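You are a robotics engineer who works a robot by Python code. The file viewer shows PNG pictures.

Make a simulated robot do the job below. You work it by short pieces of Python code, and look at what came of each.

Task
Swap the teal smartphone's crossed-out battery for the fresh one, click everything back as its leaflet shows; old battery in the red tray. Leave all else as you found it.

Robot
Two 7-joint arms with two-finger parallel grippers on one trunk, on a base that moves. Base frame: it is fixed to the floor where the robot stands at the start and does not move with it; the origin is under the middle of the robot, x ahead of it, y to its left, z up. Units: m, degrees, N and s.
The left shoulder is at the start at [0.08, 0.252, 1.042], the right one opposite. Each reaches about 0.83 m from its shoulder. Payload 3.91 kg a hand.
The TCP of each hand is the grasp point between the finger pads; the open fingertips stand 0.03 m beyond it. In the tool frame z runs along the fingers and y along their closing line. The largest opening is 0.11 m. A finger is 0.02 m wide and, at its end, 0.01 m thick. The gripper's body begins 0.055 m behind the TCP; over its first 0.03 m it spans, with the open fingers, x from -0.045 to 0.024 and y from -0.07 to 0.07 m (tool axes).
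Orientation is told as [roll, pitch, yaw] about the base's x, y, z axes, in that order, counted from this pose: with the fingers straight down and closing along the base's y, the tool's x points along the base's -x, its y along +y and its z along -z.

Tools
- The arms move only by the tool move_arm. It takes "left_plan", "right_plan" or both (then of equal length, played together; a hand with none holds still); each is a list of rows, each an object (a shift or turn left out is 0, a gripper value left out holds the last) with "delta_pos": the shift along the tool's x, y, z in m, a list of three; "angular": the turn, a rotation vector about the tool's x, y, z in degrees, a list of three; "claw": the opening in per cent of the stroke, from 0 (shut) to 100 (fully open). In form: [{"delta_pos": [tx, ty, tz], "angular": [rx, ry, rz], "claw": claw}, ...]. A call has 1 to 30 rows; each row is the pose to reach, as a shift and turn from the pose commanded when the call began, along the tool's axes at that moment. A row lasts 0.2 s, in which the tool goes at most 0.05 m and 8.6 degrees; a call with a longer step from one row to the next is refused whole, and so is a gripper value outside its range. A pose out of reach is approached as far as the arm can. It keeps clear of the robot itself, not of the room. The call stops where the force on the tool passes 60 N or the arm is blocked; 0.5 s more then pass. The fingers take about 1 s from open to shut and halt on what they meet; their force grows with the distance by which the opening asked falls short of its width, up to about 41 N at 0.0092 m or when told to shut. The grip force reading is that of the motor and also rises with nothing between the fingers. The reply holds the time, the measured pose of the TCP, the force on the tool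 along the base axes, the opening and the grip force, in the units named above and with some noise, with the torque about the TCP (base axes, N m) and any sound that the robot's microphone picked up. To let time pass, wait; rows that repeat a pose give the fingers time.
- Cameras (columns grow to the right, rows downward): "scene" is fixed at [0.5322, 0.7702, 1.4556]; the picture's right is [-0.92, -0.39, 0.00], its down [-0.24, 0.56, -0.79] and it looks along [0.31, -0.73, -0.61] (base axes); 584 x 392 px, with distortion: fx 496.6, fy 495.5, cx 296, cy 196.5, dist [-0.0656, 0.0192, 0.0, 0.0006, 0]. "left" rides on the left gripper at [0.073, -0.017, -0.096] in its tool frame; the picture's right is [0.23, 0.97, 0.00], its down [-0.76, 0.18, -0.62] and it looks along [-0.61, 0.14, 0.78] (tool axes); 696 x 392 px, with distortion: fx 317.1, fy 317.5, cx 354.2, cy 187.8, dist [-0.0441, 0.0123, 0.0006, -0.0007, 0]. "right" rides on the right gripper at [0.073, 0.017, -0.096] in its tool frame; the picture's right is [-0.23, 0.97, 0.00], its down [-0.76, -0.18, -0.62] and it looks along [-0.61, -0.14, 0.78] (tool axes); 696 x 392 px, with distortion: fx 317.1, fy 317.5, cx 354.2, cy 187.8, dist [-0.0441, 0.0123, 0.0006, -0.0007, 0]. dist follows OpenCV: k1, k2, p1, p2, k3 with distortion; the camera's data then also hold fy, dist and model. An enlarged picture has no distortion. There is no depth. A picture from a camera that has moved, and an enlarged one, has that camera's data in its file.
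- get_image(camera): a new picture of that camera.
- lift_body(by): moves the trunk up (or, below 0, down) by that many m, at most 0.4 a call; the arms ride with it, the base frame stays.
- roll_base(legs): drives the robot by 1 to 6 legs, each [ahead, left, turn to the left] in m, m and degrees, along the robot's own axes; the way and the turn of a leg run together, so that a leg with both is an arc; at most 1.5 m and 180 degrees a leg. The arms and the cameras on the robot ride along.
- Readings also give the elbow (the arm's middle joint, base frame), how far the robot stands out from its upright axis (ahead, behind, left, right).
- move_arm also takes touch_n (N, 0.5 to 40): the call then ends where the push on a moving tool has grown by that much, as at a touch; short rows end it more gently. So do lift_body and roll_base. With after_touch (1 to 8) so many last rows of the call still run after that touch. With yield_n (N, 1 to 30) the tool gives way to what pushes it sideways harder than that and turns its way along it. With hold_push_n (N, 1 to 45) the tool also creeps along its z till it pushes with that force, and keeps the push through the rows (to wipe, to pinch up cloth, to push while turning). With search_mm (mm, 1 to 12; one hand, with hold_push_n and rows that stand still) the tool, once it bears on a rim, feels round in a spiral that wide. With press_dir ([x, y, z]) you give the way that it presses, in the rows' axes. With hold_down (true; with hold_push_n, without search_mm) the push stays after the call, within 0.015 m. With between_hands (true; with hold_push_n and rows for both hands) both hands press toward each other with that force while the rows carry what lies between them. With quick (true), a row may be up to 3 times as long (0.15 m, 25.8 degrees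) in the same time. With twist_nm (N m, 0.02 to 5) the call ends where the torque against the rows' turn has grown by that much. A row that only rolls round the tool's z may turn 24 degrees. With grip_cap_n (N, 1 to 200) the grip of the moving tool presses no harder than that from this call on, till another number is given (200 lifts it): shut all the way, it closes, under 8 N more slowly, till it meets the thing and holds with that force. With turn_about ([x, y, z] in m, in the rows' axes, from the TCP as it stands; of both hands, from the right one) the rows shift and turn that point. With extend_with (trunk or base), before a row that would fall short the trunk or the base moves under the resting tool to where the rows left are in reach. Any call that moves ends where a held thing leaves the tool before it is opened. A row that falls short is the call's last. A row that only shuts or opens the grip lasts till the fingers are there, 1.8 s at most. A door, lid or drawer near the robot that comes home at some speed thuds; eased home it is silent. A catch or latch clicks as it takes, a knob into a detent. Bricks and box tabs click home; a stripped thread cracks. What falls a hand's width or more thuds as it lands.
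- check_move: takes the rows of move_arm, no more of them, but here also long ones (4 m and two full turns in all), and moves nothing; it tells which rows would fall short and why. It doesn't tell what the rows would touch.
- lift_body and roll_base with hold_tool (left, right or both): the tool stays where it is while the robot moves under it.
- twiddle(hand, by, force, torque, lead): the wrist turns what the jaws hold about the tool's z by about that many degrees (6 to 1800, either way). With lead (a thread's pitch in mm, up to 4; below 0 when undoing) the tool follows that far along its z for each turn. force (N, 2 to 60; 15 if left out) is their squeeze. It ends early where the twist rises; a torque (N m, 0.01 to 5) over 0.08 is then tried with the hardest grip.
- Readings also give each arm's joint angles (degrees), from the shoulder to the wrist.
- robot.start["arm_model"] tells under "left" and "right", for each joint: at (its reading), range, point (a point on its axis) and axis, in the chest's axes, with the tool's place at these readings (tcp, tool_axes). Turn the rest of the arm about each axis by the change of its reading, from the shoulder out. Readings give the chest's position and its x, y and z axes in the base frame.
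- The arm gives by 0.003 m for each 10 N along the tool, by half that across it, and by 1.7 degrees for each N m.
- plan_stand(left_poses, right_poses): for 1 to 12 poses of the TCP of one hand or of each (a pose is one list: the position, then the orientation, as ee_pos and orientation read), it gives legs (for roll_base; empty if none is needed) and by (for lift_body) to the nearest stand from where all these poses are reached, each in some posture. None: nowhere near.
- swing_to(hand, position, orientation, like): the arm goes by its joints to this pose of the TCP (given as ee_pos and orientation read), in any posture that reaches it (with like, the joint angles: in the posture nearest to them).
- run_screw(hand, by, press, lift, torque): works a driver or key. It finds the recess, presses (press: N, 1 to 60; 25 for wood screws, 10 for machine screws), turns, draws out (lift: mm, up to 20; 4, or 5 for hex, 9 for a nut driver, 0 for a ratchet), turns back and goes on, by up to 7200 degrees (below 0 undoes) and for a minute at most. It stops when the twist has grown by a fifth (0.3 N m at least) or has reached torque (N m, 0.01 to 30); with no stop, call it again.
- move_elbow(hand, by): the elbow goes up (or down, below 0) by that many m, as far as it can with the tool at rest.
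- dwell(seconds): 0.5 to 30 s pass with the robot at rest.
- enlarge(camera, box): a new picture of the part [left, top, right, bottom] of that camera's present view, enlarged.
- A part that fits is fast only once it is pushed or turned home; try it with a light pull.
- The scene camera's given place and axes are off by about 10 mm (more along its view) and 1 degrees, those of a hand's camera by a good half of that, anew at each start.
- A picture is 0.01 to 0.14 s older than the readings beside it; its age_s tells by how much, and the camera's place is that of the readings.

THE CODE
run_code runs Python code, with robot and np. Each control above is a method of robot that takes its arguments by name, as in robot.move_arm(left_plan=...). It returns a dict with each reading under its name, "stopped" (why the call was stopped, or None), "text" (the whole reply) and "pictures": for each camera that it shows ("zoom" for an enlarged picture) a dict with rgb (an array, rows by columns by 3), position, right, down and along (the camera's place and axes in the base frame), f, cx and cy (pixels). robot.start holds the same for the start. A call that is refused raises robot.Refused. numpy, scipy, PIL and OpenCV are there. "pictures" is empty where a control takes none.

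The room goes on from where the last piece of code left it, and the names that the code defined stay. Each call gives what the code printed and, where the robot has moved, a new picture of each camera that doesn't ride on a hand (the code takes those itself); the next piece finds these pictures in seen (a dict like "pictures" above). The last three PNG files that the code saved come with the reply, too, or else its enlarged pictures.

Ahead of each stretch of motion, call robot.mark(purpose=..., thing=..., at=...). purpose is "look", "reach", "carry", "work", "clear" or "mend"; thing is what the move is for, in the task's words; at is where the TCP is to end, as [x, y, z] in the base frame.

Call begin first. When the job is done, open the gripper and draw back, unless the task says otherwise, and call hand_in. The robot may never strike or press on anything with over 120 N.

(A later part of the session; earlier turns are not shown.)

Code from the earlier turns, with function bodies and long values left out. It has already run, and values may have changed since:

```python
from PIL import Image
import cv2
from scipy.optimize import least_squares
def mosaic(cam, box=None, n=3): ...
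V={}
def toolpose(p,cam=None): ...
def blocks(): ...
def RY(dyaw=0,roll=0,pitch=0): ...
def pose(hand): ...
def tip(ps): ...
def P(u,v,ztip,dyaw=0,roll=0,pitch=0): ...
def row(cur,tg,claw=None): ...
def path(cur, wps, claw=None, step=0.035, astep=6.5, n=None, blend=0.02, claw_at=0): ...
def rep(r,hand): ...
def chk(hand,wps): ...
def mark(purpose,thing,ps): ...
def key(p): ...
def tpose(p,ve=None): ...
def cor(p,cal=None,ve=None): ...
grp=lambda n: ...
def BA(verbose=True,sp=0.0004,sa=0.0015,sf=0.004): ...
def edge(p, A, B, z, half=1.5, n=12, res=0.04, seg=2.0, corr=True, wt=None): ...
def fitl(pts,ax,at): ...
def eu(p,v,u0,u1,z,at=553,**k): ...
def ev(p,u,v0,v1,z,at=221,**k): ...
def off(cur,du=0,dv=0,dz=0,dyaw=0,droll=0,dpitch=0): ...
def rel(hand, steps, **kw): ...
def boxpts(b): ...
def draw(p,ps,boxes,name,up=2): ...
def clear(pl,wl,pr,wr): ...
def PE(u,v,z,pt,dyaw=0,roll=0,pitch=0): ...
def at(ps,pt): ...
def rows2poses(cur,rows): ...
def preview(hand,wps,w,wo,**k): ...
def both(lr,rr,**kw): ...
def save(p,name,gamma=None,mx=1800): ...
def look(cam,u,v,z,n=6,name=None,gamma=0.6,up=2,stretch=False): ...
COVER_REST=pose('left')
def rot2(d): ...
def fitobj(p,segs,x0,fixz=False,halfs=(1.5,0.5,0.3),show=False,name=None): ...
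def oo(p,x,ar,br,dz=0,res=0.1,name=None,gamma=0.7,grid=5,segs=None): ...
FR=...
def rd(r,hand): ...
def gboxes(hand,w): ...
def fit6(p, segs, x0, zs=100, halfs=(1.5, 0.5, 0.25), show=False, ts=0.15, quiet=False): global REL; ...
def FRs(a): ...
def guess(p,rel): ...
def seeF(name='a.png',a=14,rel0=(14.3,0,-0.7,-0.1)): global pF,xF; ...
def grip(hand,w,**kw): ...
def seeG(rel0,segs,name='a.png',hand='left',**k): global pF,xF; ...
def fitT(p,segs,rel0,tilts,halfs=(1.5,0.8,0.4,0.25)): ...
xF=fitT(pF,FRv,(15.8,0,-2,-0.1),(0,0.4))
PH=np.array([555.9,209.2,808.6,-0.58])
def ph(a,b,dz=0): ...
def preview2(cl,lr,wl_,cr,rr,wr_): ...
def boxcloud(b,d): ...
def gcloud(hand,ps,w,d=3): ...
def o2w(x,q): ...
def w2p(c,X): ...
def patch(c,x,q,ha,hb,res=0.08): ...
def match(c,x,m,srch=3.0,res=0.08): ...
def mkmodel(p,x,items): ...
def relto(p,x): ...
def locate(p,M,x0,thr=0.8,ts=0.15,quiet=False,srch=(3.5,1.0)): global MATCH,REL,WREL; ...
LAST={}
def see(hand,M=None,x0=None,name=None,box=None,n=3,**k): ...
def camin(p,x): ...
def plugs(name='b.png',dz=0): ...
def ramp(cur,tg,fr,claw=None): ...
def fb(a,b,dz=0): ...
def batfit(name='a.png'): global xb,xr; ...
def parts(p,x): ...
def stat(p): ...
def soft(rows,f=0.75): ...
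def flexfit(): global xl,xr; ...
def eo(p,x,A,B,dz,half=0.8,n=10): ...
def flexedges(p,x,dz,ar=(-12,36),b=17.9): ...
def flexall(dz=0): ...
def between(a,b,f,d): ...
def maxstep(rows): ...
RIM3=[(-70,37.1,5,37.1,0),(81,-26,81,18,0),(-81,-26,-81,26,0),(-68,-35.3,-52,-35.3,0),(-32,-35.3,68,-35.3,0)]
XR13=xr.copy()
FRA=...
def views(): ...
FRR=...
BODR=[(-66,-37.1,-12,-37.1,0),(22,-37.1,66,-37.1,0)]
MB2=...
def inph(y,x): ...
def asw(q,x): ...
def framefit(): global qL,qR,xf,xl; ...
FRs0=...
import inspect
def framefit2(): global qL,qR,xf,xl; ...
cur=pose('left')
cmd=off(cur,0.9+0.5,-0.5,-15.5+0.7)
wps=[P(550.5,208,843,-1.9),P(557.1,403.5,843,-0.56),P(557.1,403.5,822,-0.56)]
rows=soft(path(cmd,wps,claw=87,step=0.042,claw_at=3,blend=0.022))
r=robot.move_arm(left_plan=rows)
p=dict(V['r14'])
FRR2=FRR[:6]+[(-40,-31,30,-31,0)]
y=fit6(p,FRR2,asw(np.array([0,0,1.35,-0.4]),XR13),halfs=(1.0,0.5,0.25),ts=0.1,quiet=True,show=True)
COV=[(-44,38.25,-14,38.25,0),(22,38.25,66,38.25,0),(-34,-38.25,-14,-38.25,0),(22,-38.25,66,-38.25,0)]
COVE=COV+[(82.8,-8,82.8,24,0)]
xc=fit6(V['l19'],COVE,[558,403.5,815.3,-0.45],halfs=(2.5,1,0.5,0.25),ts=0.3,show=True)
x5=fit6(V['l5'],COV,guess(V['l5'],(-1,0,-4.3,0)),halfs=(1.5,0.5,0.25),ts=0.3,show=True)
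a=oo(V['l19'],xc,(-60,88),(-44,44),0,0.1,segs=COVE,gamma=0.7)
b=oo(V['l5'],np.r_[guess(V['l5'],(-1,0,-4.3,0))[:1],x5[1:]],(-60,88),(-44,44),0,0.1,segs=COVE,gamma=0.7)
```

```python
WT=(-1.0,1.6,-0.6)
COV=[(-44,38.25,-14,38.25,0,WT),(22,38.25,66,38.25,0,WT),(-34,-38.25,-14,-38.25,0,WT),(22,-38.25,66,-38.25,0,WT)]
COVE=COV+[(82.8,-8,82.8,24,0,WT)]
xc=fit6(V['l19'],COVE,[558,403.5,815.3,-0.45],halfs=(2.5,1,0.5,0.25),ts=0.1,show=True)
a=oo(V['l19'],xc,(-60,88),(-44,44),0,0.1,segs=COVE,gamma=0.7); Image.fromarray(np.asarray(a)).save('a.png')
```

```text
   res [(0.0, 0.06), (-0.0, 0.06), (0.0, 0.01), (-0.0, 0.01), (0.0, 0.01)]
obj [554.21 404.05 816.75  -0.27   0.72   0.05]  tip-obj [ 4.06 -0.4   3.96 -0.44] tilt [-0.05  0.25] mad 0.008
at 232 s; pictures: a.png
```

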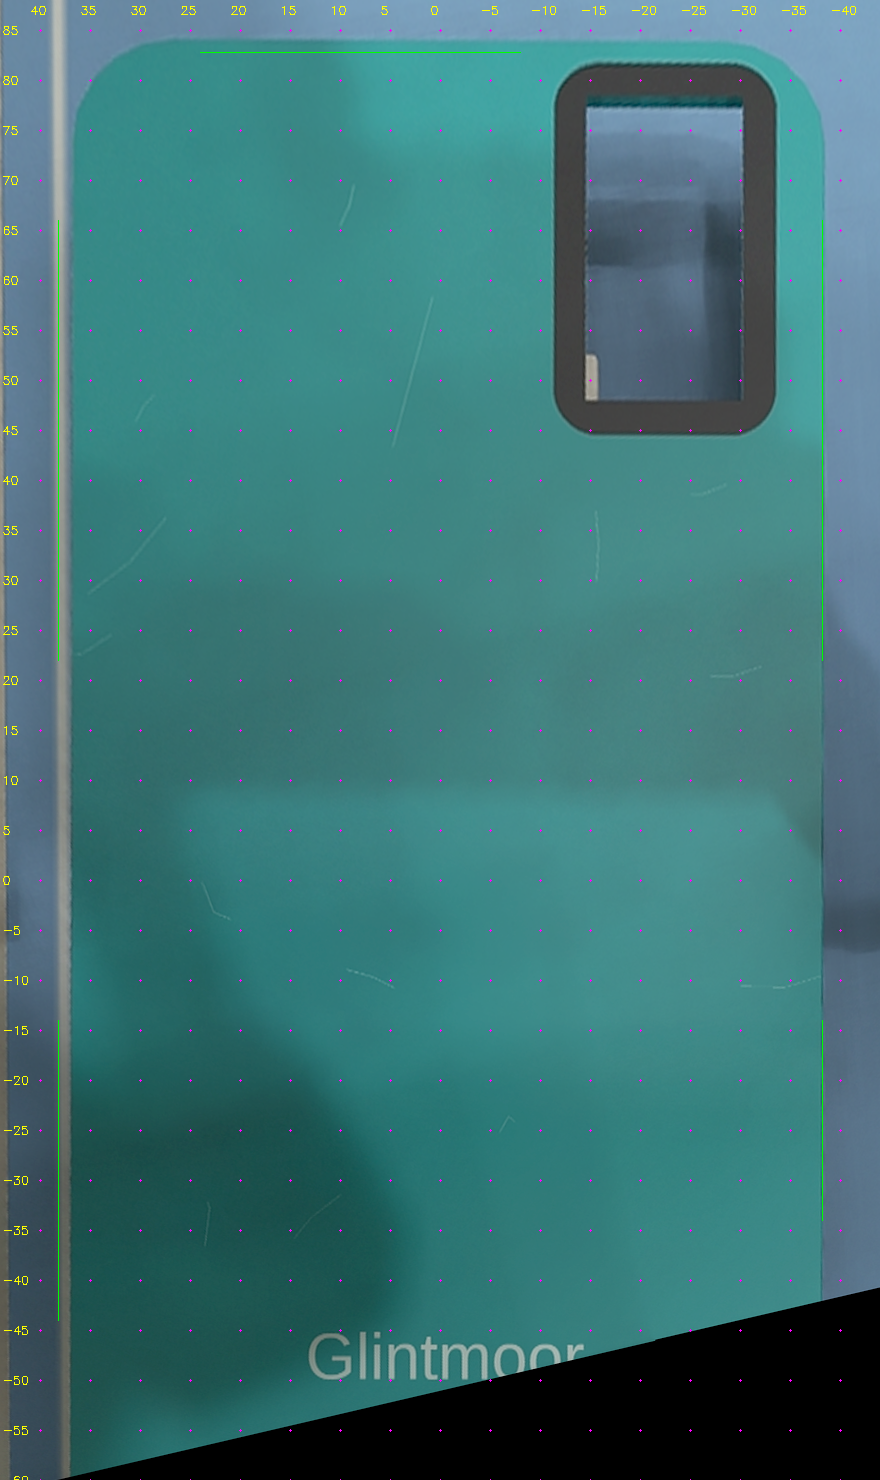

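```python
NW=tuple(-w for w in WT)
COV=[(-44,38.25,-14,38.25,0,NW),(22,38.25,66,38.25,0,NW),(-34,-38.25,-14,-38.25,0,WT),(22,-38.25,66,-38.25,0,WT)]
COVE=COV+[(82.8,-8,82.8,24,0,WT)]
xc=fit6(V['l19'],COVE,[558,403.5,815.3,-0.45],halfs=(2.5,1,0.5,0.25),ts=0.1,show=True)
def measure(p,x,sg,half=1.5):
    c=cor(p,ve={}); Rr=rot2(x[3]); A=np.array(sg[0:2],float);B=np.array(sg[2:4],float); z=x[2]+sg[4]+np.radians(x[4:6])@((A+B)/2)
    pts=edge(c,x[:2]+Rr@A,x[:2]+Rr@B,z,half=half,n=7,corr=False,res=0.025,seg=1.5,wt=sg[5] if len(sg)>5 else None)
    q=(pts-x[:2])@Rr; return np.median(q,axis=0).round(2)
for nm,sg in (('bez near',(43,-27,43,-17,0,WT)),('bez far',(80.3,-27,80.3,-17,0,NW)),('bez left',(50,-11,74,-11,0,WT)),('bez right',(50,-33.3,74,-33.3,0,NW)),('win near',(46.3,-27,46.3,-17,0)),('win left',(55,-14.2,74,-14.2,0)),('win right',(55,-30,74,-30,0))):
    print(nm,measure(V['l19'],xc,sg))
a=oo(V['l19'],xc,(-60,88),(-44,44),0,0.1,segs=COVE,gamma=0.7); Image.fromarray(np.asarray(a)).save('a.png')
```

```text
res [(-0.0, 0.01), (-0.0, 0.01), (-0.0, 0.01), (0.0, 0.01), (0.0, 0.01)]
obj [558.02 403.67 814.51  -0.39   0.02   0.01]  tip-obj [ 0.24 -0.03  6.25 -0.32] tilt [-0.05  0.25] mad 0.002
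bez near [ 42.65 -22.  ]
bez far [ 80.53 -22.  ]
bez left [ 62.   -10.73]
bez right [ 62.   -33.38]
win near [ 46.2 -22. ]
win left [ 64.5  -13.95]
win right [ 64.5  -29.92]
at 232 s; pictures: a.png
```

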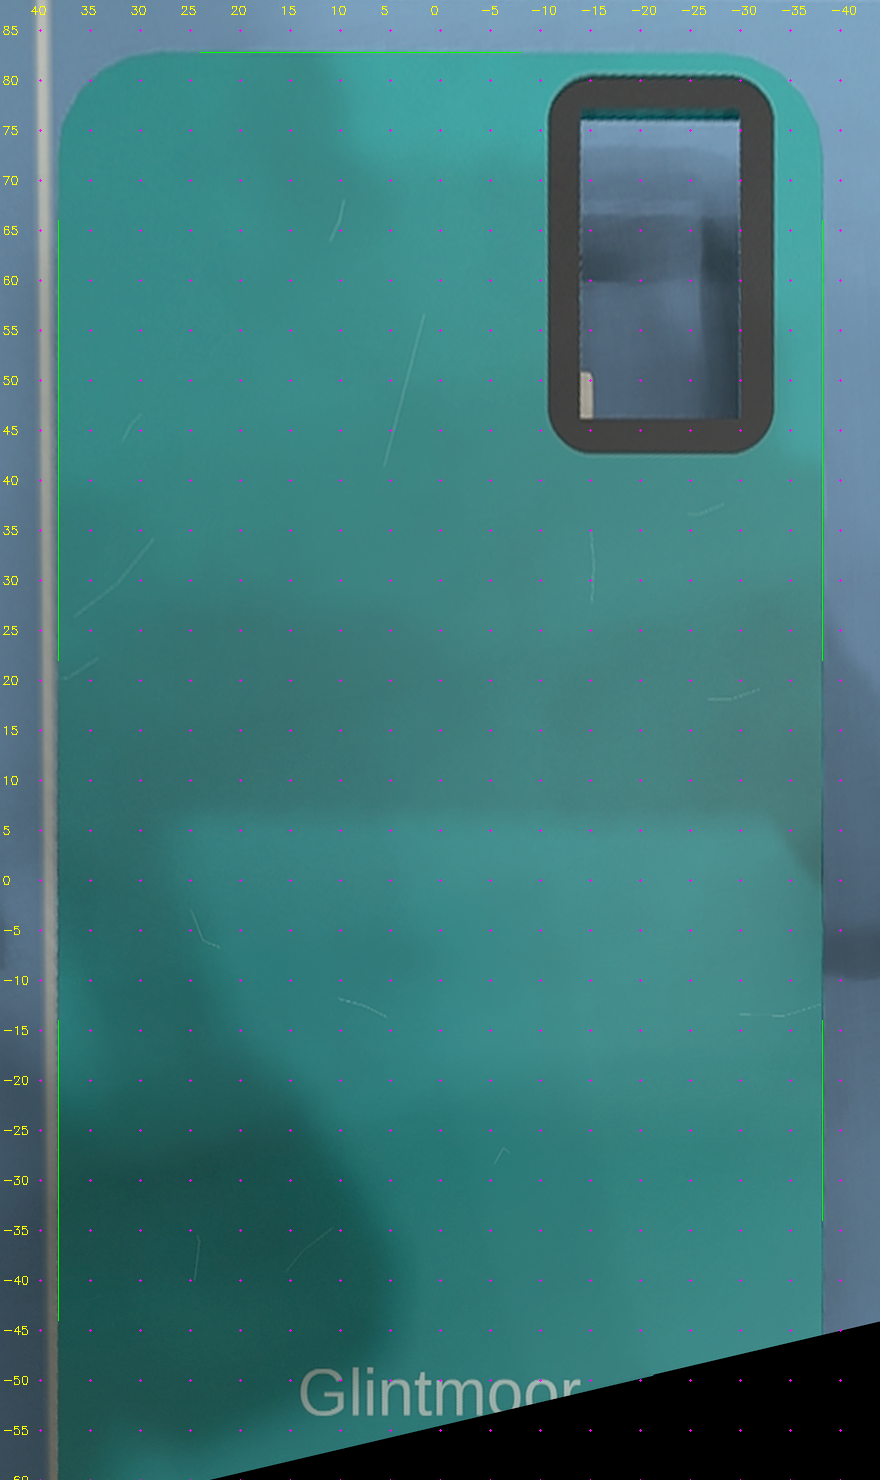

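```python
COVB=COV+[(42.65,-27,42.65,-17,0,WT)]
x5=fit6(V['l5'],COVB,guess(V['l5'],(-1,0,-4.3,0)),halfs=(1.5,0.5,0.25),ts=0.3,show=True); REL5=REL.copy()
cur=pose('left')
mark('reach','teal cover',off(cur,0,0,-10.5,0.2))
r=rel('left',[(0,0,-3.5,0.07),(0,0,-7.5,0.14),(0,0,-9.8,0.18),(0,0,-10.6,0.2)])
p=LAST['left']=mosaic('left',[140,0,570,300],3); save(p,'l.png',0.7)
xc=fit6(p,COVB,guess(p,(0.2,0,-4.3,0)),halfs=(2,1,0.5,0.25),ts=0.3,show=True)
```

```text
res [(0.0, 0.02), (0.0, 0.01), (0.0, 0.01), (-0.0, 0.02), (-0.0, 0.0)]
obj [553.29 207.69 810.61  -0.43   0.09  -0.  ]  tip-obj [-0.49  0.05 -4.12 -0.17] tilt [-0.08 -0.01] mad 0.001
left t 233.5 tip [555.09 402.25 810.54] ori [-0.1   0.26 -0.71] | read [556.2 402.8 810.6] F [-0.2 -0.7  0.2] M [-0.03 -0.02  0.01] w 0.0869 g 0.0 stop None
    {"left joints allow a turn about the tool's z of": [10.0, -330.0]}
   res [(-0.0, 0.02), (0.0, 0.0), (0.0, 0.02), (0.0, 0.01), (-0.0, 0.0)]
obj [554.55 403.11 814.42  -0.42   0.05  -0.  ]  tip-obj [ 0.54 -0.86 -3.88 -0.29] tilt [-0.1   0.26] mad 0.002
at 233 s; pictures: scene, l.png
```

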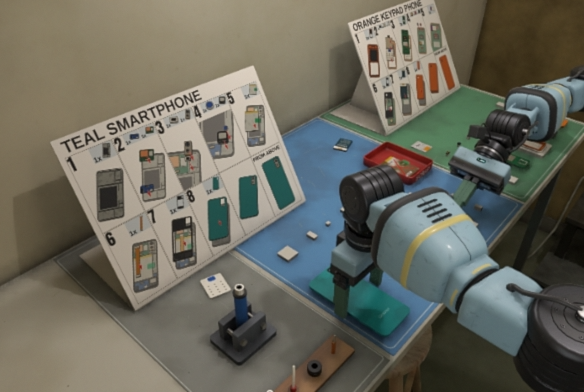

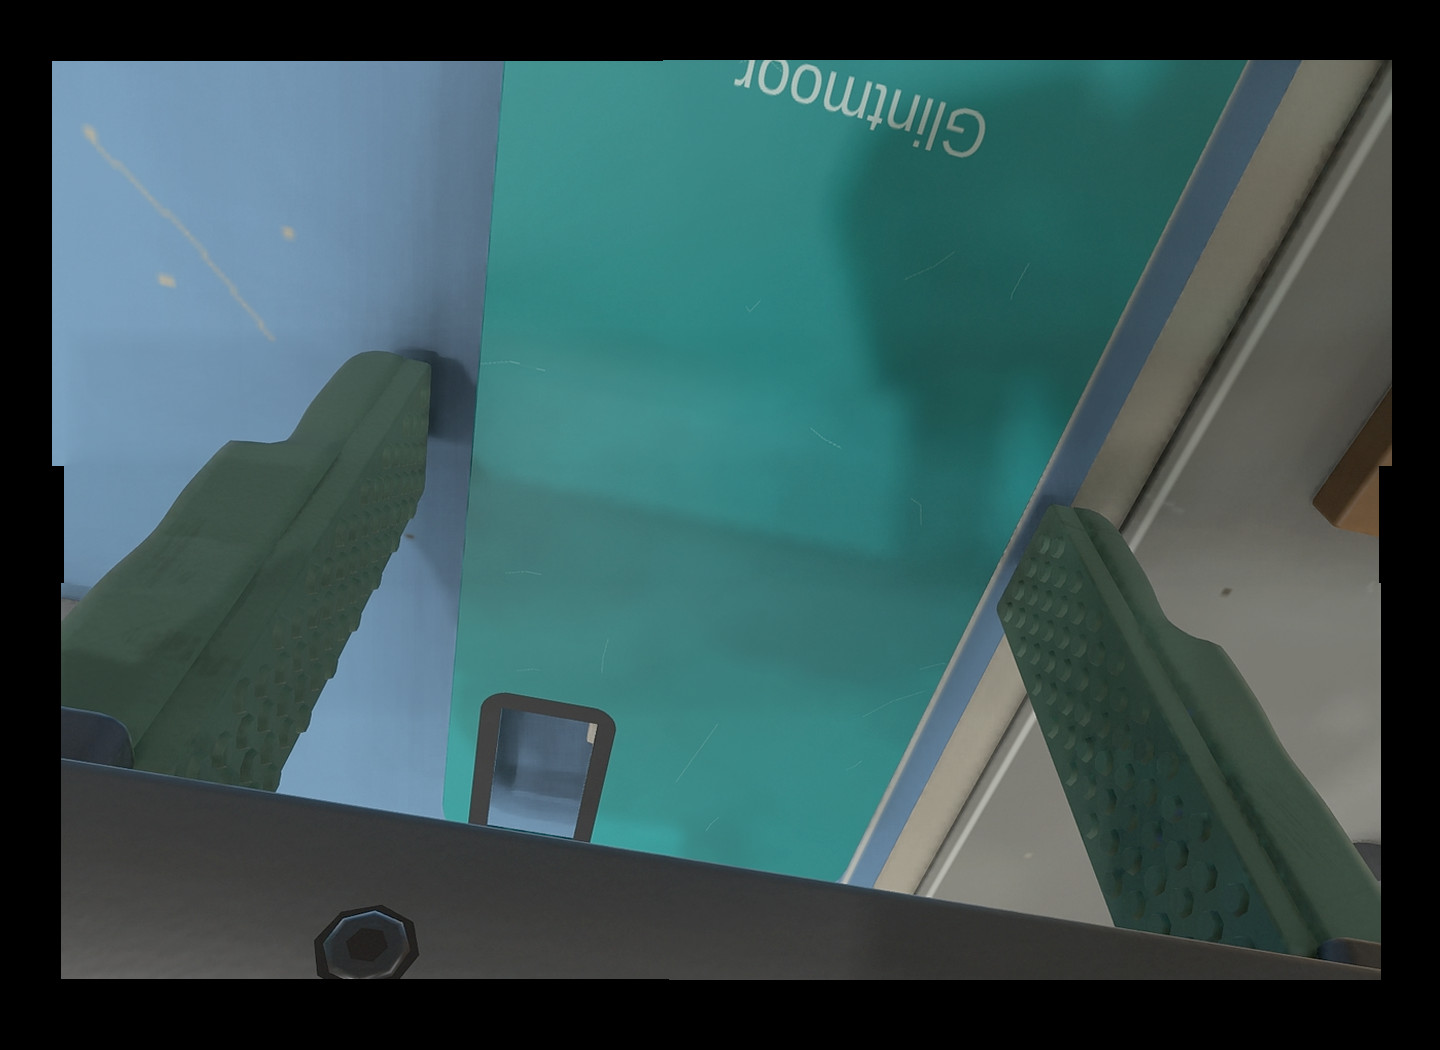

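```python
r=grip('left',0,grip_cap_n=24)
assert 0.073<r['left_width']<0.078
cmd=P(557.7,403.1,811.0,-0.5)
wps=[P(557.7,403.1,838,-0.5),P(550.9,207.3,838,-2.1),P(550.9,207.3,816.3,-2.1)]
rows=soft(path(cmd,wps,step=0.036,blend=0.016))
print(len(rows),maxstep(rows)); print([tip(p_).round(0).tolist() for p_ in rows2poses(cmd,rows)])
mark('carry','teal cover',P(550.9,207.3,807.5,-2.1))
r=robot.move_arm(left_plan=rows); rep(r,'left')
views(); p=LAST['left']
xc=fit6(p,COVB,guess(p,(0.5,0,-3.9,-0.17)),halfs=(2,1,0.5,0.25),ts=0.3,show=True); REL_CV=REL.copy()
```

```text
left t 234.2 tip [557.74 402.41 812.05] ori [ 0.01  0.2  -0.38] | read [556.2 402.8 810.9] F [-0.3  0.2 -0.2] M [ 0.    0.02 -0.02] w 0.0759 g 23.7 stop None
    {'left_mean force': [-0.18, -0.1, -0.28], 'right_mean force': [0.1, -0.05, 0.23], "left joints allow a turn about the tool's z of": [10.0, -330.0]}
10 (np.float64(0.27481762616530214), np.float64(0.033651082374829014))
[[558.0, 403.0, 822.0], [557.0, 390.0, 838.0], [556.0, 356.0, 838.0], [555.0, 322.0, 838.0], [554.0, 289.0, 838.0], [553.0, 255.0, 838.0], [551.0, 221.0, 838.0], [551.0, 207.0, 825.0], [551.0, 207.0, 818.0], [551.0, 207.0, 816.0]]
left t 236.5 tip [550.94 205.13 817.55] ori [-0.42  0.18 -2.16] | read [549.9 206.  817.2] F [-0.4 -0.9 -0.5] M [-0.01 -0.   -0.03] w 0.0759 g 23.2 stop None
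    {"left joints allow a turn about the tool's z of": [30.0, -320.0]}
   res [(-0.0, 0.02), (0.0, 0.0), (0.0, 0.02), (0.0, 0.01), (-0.0, 0.04)]
obj [551.5  204.86 821.35  -2.14   0.15  -0.09]  tip-obj [-0.57  0.24 -3.79 -0.03] tilt [-0.42  0.18] mad 0.002
at 237 s; pictures: scene, l.png, r.png
```

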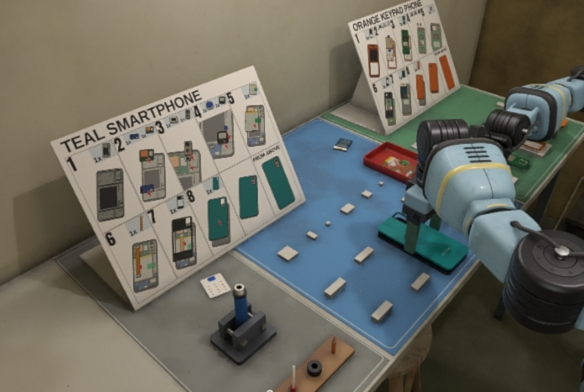

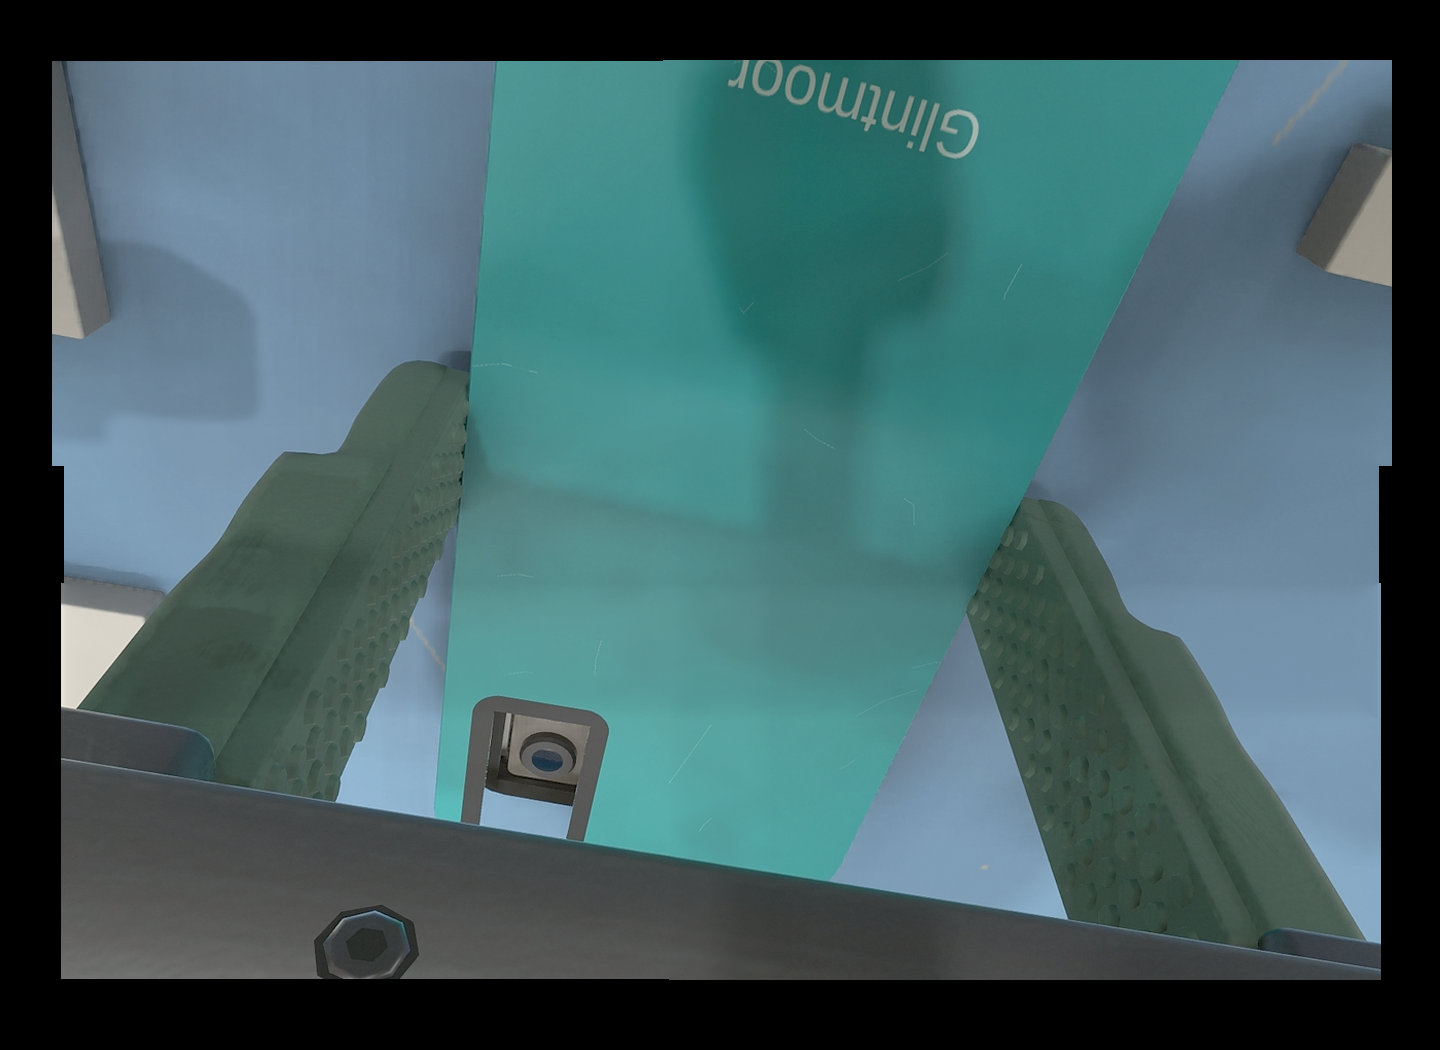

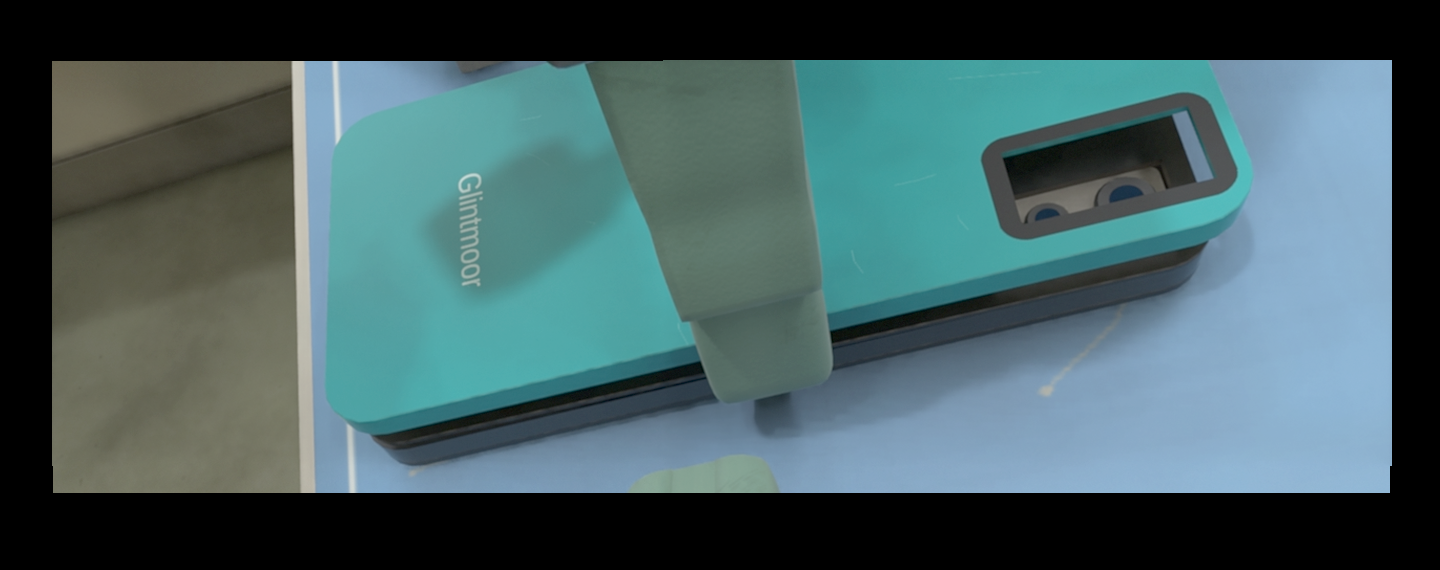

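```python
p0=V['lF2']; xF2=locate(p0,MB2,PH,srch=(5,2,1),ts=0.03,thr=0.6); c0=cor(p0,ve={})
def pix2ab(c,x,uv):
    return least_squares(lambda q:(w2p(c,o2w(x,[q[0],q[1],0]))[0]-uv),[0,0]).x
its={}
for nm,uv,dz,h in (('spot1',(1119,290),-7.1,2.5),('scr',(1300,152),-7.1,3.5),('spot2',(980,891),-7.1,2.5),('restA',(1310,274),-7.1,2.0)):
    q=pix2ab(c0,xF2,np.array(uv,float)); its[nm]=(q[0],q[1],dz,h,h)
MM=mkmodel(p0,xF2,its); print({k:m['q'].round(1) for k,m in MM.items()}); print({k:(m['q'].round(1),m['ha'],m['hb']) for k,m in MB2.items()})
COVR=[(-82.8,-27,-82.8,22,0,NW),(82.8,-27,82.8,-3,0,WT),(-70,38.25,-45,38.25,0,NW),(-70,-38.25,-16,-38.25,0,(1,1,1)),(18,-38.25,70,-38.25,0,(1,1,1)),(42.65,-27,42.65,-17,0,WT),(50,-10.73,74,-10.73,0,WT),(50,-33.38,74,-33.38,0,NW)]
def rcam():
    p=dict(LAST['right']); p.update({k:V['r13'][k] for k in('position','right','down','along')}); return p
p=rcam()
y=fit6(p,COVR,asw(np.array([1,-2,12,-0.2]),XR13),halfs=(3,1.5,0.5,0.25),ts=0.1,quiet=True,show=True); print('cover in phone (right)',inph(y,XR13).round(2))
a=oo(p,y,(-90,90),(-50,44),0,0.12,segs=COVR,gamma=0.6); Image.fromarray(np.asarray(a)).save('a.png')
xl=locate(LAST['left'],MM,[550.5,207.3,809.2,-1.85],srch=(5,2,1),ts=0.03,thr=0.5); print(list(MATCH)); print('cover in phone (left)',inph(xc,xl).round(2))
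```

```text
left obj [551.13 207.11 809.73  -1.84   0.02   0.  ] tip-obj [-0.73  0.38  1.69 -0.11] wedge [9.3 0.4 1.8] tilt [ 0.01 -0.4 ] n 7 / 10 med 0.47
{'spot1': array([-38.2,  43.5,  -7.1]), 'scr': array([-58.7,  56.9,  -7.1]), 'spot2': array([87.6, 77.4, -7.1]), 'restA': array([-46. ,  66.9,  -7.1])}
{'olt': (array([17.1,  0.5, -1. ]), 4, 4), 'La': (array([17.1, 23.6, -1. ]), 4, 3.5), 'mAh': (array([11. , -8.1, -1. ]), 2.5, 5), 'pull': (array([ -7.1, -13.6,  -1. ]), 3, 7), 'tabA': (array([ 1.8, -6.3, -1. ]), 3, 3), 'tabB': (array([-15.9,  -6.3,  -1. ]), 3, 3), 'bar': (array([-39.3,  23.9,  -1. ]), 4, 3.8), 'txt': (array([-26.2,  -7.1,  -1. ]), 6, 6), 'txt2': (array([-26.2,  23.6,  -1. ]), 6, 3.5), 'rib1': (array([ 10.1, -23.1,  -2.7]), 2.5, 1.6), 'rib2': (array([-24. , -23.1,  -2.7]), 2.5, 1.6)}
   res [(0.0, 0.02), (-0.02, 0.16), (-0.0, 0.02), (0.01, 0.04), (-0.0, 0.04), (0.02, 0.15), (0.01, 0.07), (0.0, 0.17)]
cover in phone (right) [-1.82 -2.98 13.59 -3.44  4.36  2.9 ]
left obj [550.21 205.96 808.83  -1.83   0.     0.  ] tip-obj [ 0.75 -0.81  8.72 -0.33] wedge [10.7 -0.9  8.7] tilt [-0.42  0.18] n 3 / 3 med 0.24
['scr', 'spot2', 'restA']
cover in phone (left) [ 1.32 -1.05 12.52 -0.3   0.15 -0.09]
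at 237 s; pictures: a.png
```

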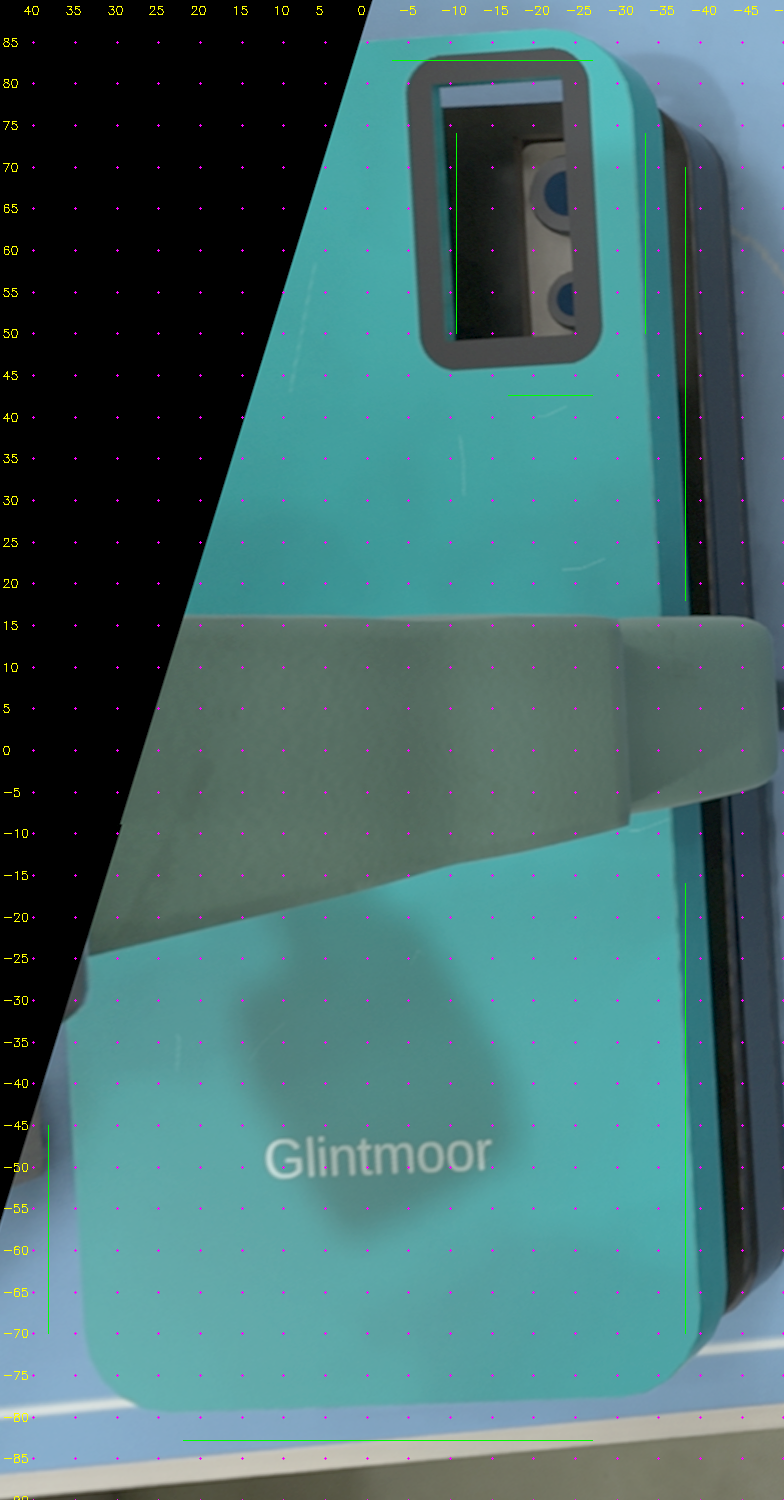

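```python
def coverfit(pic=True):
    global xc,xl,qL,qR
    p=LAST['left']
    xc=fit6(p,COVB,guess(p,REL_CV),halfs=(1.5,0.6,0.25),ts=0.3,quiet=True); print('grip',REL.round(2),'tilt',xc[4:].round(2))
    xl=locate(p,MM,[550.5,207.0,809.0,-1.85],srch=(5,2,1),ts=0.03,thr=0.5,quiet=True); qL=inph(xc,xl); print('cover in phone (left)',qL.round(2),list(MATCH))
    p=rcam()
    y=fit6(p,COVR,asw(qL,XR13),halfs=(1.3,0.6,0.25),ts=0.1,quiet=True,show=True); qR=inph(y,XR13); print('cover in phone (right)',qR.round(2))
    if pic:
        a=oo(p,y,(-90,90),(-50,44),0,0.12,segs=COVR,gamma=0.6); Image.fromarray(np.asarray(a)).save('a.png')
    g=lambda im:cv2.cvtColor(np.asarray(im),cv2.COLOR_RGB2GRAY).astype(np.float32)
    for nm,sl in(('mat',np.s_[350:420,1010:1110]),('corner',np.s_[452:480,385:440]),('corner2',np.s_[280:305,1150:1200])):
        T=g(V['r14']['rgb'])[sl]; I=g(p['rgb'])[sl[0].start-8:sl[0].stop+8,sl[1].start-8:sl[1].stop+8]
        S=cv2.matchTemplate(cv2.resize(I,None,fx=4,fy=4),cv2.resize(T,None,fx=4,fy=4),cv2.TM_CCOEFF_NORMED); i,j=np.unravel_index(S.argmax(),S.shape); print(nm,(float(j/4-8),float(i/4-8)),round(float(S.max()),2),end='; ')
    print()
coverfit()
# lens as seen when the cover was seated, against the lens in the phone frame now
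a=oo(V['l5'],x5,(38,84),(-38,-6),0,0.04,gamma=0.6); b=oo(V['lF2'],xF2+np.array([0,0,2.6,0,0,0]),(38,84),(-38,-6),0,0.04,gamma=0.6)
Image.fromarray(np.hstack([a,b])).save('b.png')
```

```text
grip [-0.58  0.24 -3.79 -0.02] tilt [ 0.15 -0.09]
cover in phone (left) [ 1.33 -1.05 12.52 -0.31  0.15 -0.09] ['scr', 'spot2', 'restA']
   res [(-0.0, 0.02), (0.02, 0.08), (0.01, 0.01), (0.01, 0.02), (-0.04, 0.01), (-0.01, 0.02), (0.01, 0.01), (0.08, 0.0)]
cover in phone (right) [ 0.81 -0.26 12.1  -0.71  0.62 -1.04]
mat (-0.25, -0.5) 0.89; corner (0.75, -0.5) 0.99; corner2 (-1.25, 0.5) 0.97;
at 237 s; pictures: a.png, b.png
```

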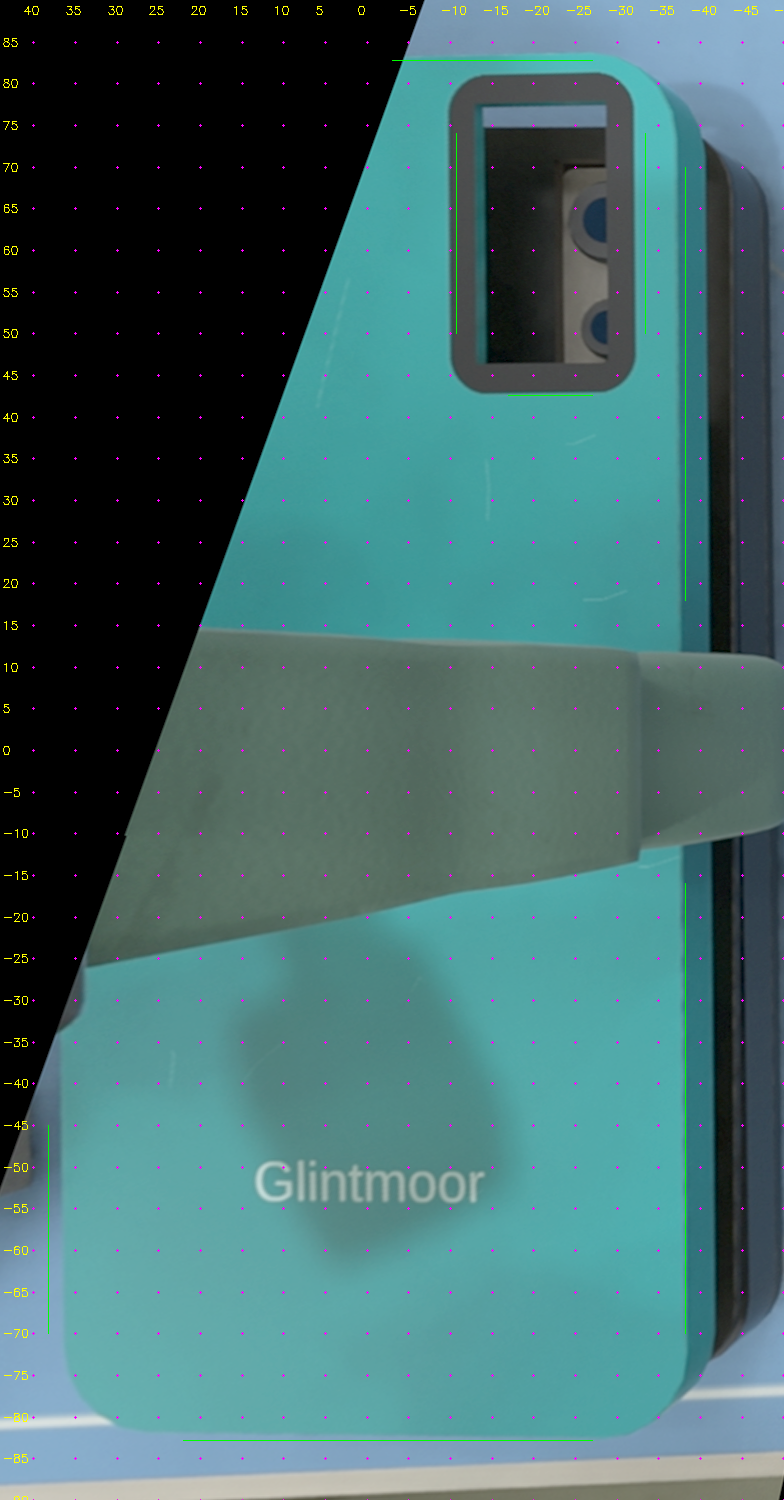

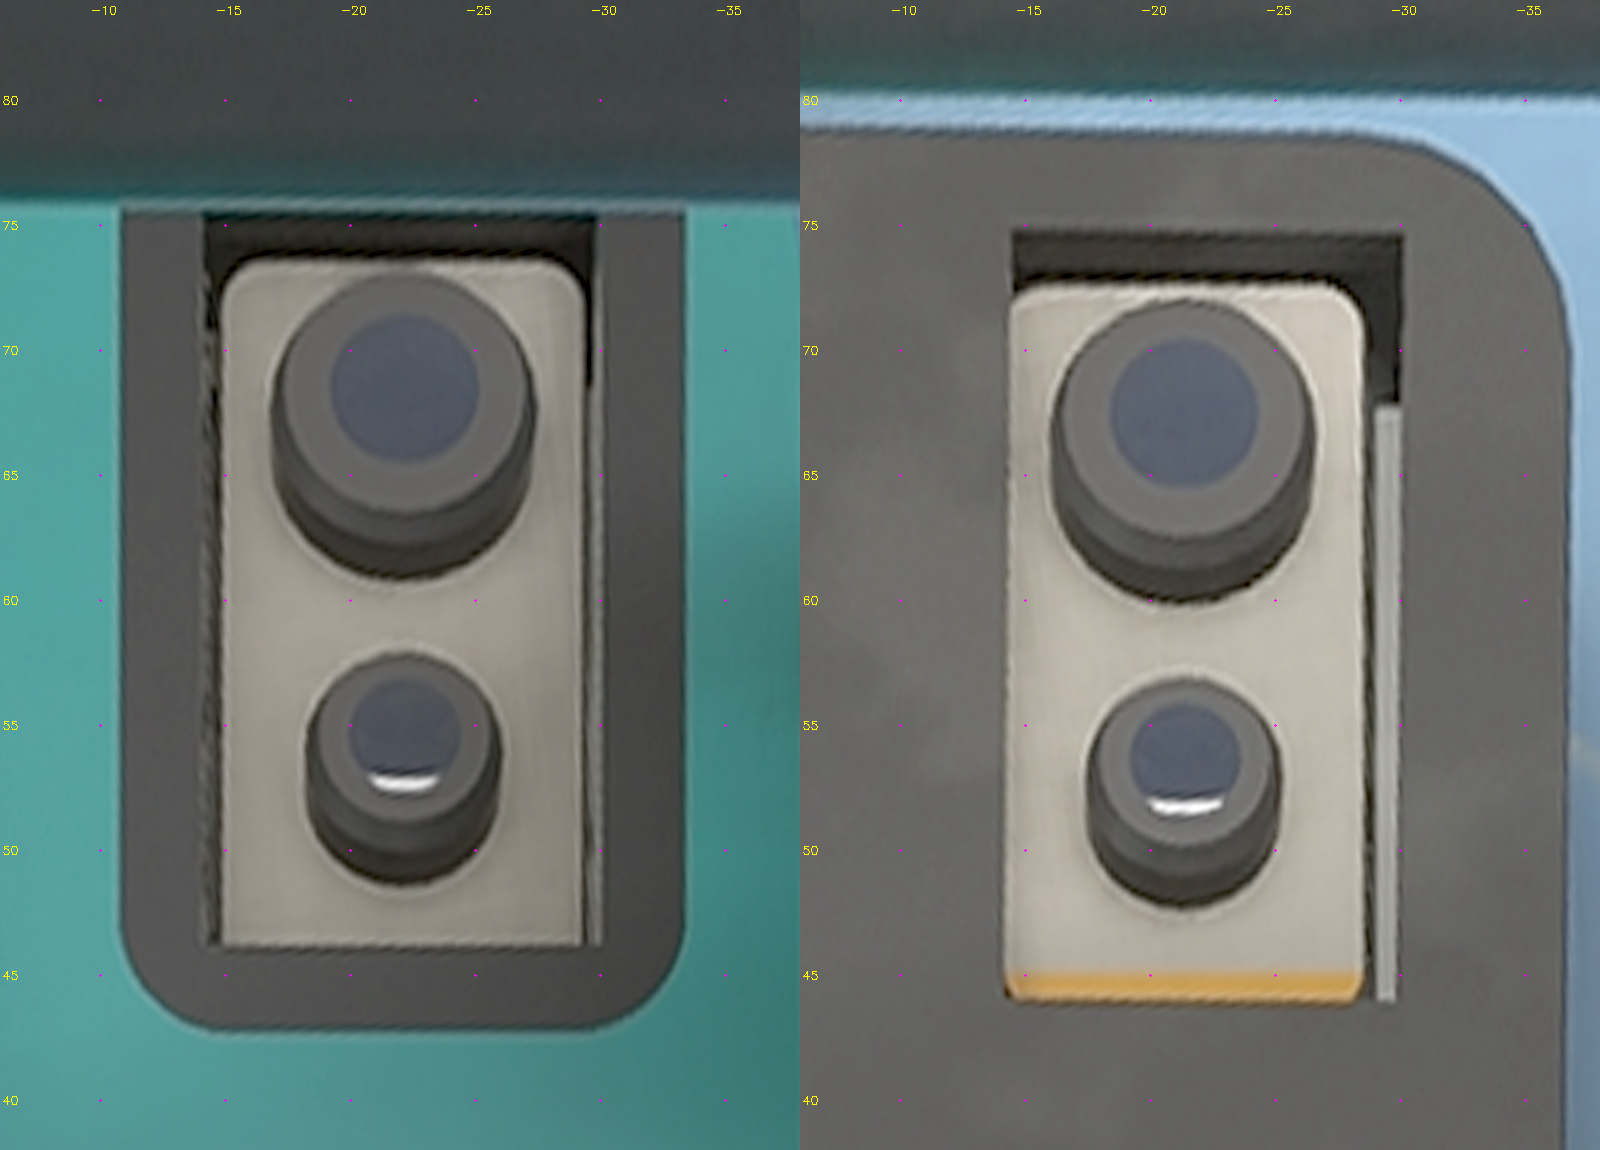

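```python
pF=V['lF']; print(tip(toolpose(pF)).round(1), pF['rgb'].shape)
xF=fit6(pF,FRA[:6],FRs0 if len(np.shape(FRs0))==1 else FR,halfs=(2,1,0.5,0.25),ts=0.3,show=True)
xF2f=fit6(V['lF2'],FRA[:6],asw(np.array([-0.2,0.3,1.3,-0.46]),xF2),halfs=(1,0.5,0.25),ts=0.3,show=True)
a=oo(pF,xF,(20,84),(-42,-10),0,0.045,gamma=0.55); b=oo(V['lF2'],xF2f,(20,84),(-42,-10),0,0.045,gamma=0.55)
Image.fromarray(np.hstack([a,b])).save('a.png')
a=oo(pF,xF,(-52,0),(-42,-10),0,0.045,gamma=0.55); b=oo(V['lF2'],xF2f,(-52,0),(-42,-10),0,0.045,gamma=0.55)
Image.fromarray(np.hstack([a,b])).save('b.png')
p=dict(V['r14']); p.update({k:V['r13'][k] for k in('position','right','down','along')})
ims=[cv2.resize(np.asarray(oo(q,XR13,(-86,86),(-46,-28),0,0.03,gamma=0.45)),None,fx=1,fy=0.22,interpolation=cv2.INTER_AREA) for q in (V['r13'],p,rcam())]
Image.fromarray(np.hstack(ims)).save('c.png')
```

```text
[554.8 207.4 809.6] (930, 1440, 3)
Traceback (most recent call last):
  File "code165", line 2, in <module>
    xF=fit6(pF,FRA[:6],FRs0 if len(np.shape(FRs0))==1 else FR,halfs=(2,1,0.5,0.25),ts=0.3,show=True)
  File "code45", line 4, in fit6
    c=cor(p,ve={}); x=np.r_[np.array(x0,float),0,0][:6]; C=toW(c['position']); z0=x[2]
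                      ~~~~~^^^^^^^^^^^^^^^^^^^^^^^^
ValueError: all the input arrays must have same number of dimensions, but the array at index 0 has 2 dimension(s) and the array at index 1 has 1 dimension(s)
at 237 s; pictures: none, as the robot has not moved
```

```python
xF=fit6(pF,FRA[:6],[553.8,207.5,809.6,-0.45],halfs=(3,2,1,0.5,0.25),ts=0.3,show=True)
xF2f=fit6(V['lF2'],FRA[:6],asw(np.array([-0.2,0.3,1.3,-0.46]),xF2),halfs=(1,0.5,0.25),ts=0.3,show=True)
a=oo(pF,xF,(20,84),(-42,-10),0,0.045,gamma=0.55); b=oo(V['lF2'],xF2f,(20,84),(-42,-10),0,0.045,gamma=0.55)
Image.fromarray(np.hstack([a,b])).save('a.png')
a=oo(pF,xF,(-52,0),(-42,-10),0,0.045,gamma=0.55); b=oo(V['lF2'],xF2f,(-52,0),(-42,-10),0,0.045,gamma=0.55)
Image.fromarray(np.hstack([a,b])).save('b.png')
p=dict(V['r14']); p.update({k:V['r13'][k] for k in('position','right','down','along')})
ims=[cv2.resize(np.asarray(oo(q,XR13,(-86,86),(-46,-28),0,0.03,gamma=0.45)),None,fx=1,fy=0.22,interpolation=cv2.INTER_AREA) for q in (V['r13'],p,rcam())]
Image.fromarray(np.hstack(ims)).save('c.png')
```

```text
res [(0.01, 0.01), (-0.02, 0.02), (-0.05, 0.09), (0.05, 0.1), (0.01, 0.07), (-0.01, 0.09)]
obj [552.06 208.11 809.01  -1.49   2.09  -0.73]  tip-obj [ 2.76 -0.65  0.44  0.89] tilt [ 0.04 -0.2 ] mad 0.029
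   res [(-0.0, 0.03), (0.03, 0.08), (0.04, 0.06), (-0.01, 0.04), (-0.0, 0.01), (0.0, 0.02)]
obj [550.92 207.41 811.01  -2.3    0.16   0.17]  tip-obj [-0.51  0.09  0.4   0.35] tilt [ 0.01 -0.4 ] mad 0.019
at 237 s; pictures: a.png, b.png, c.png
```

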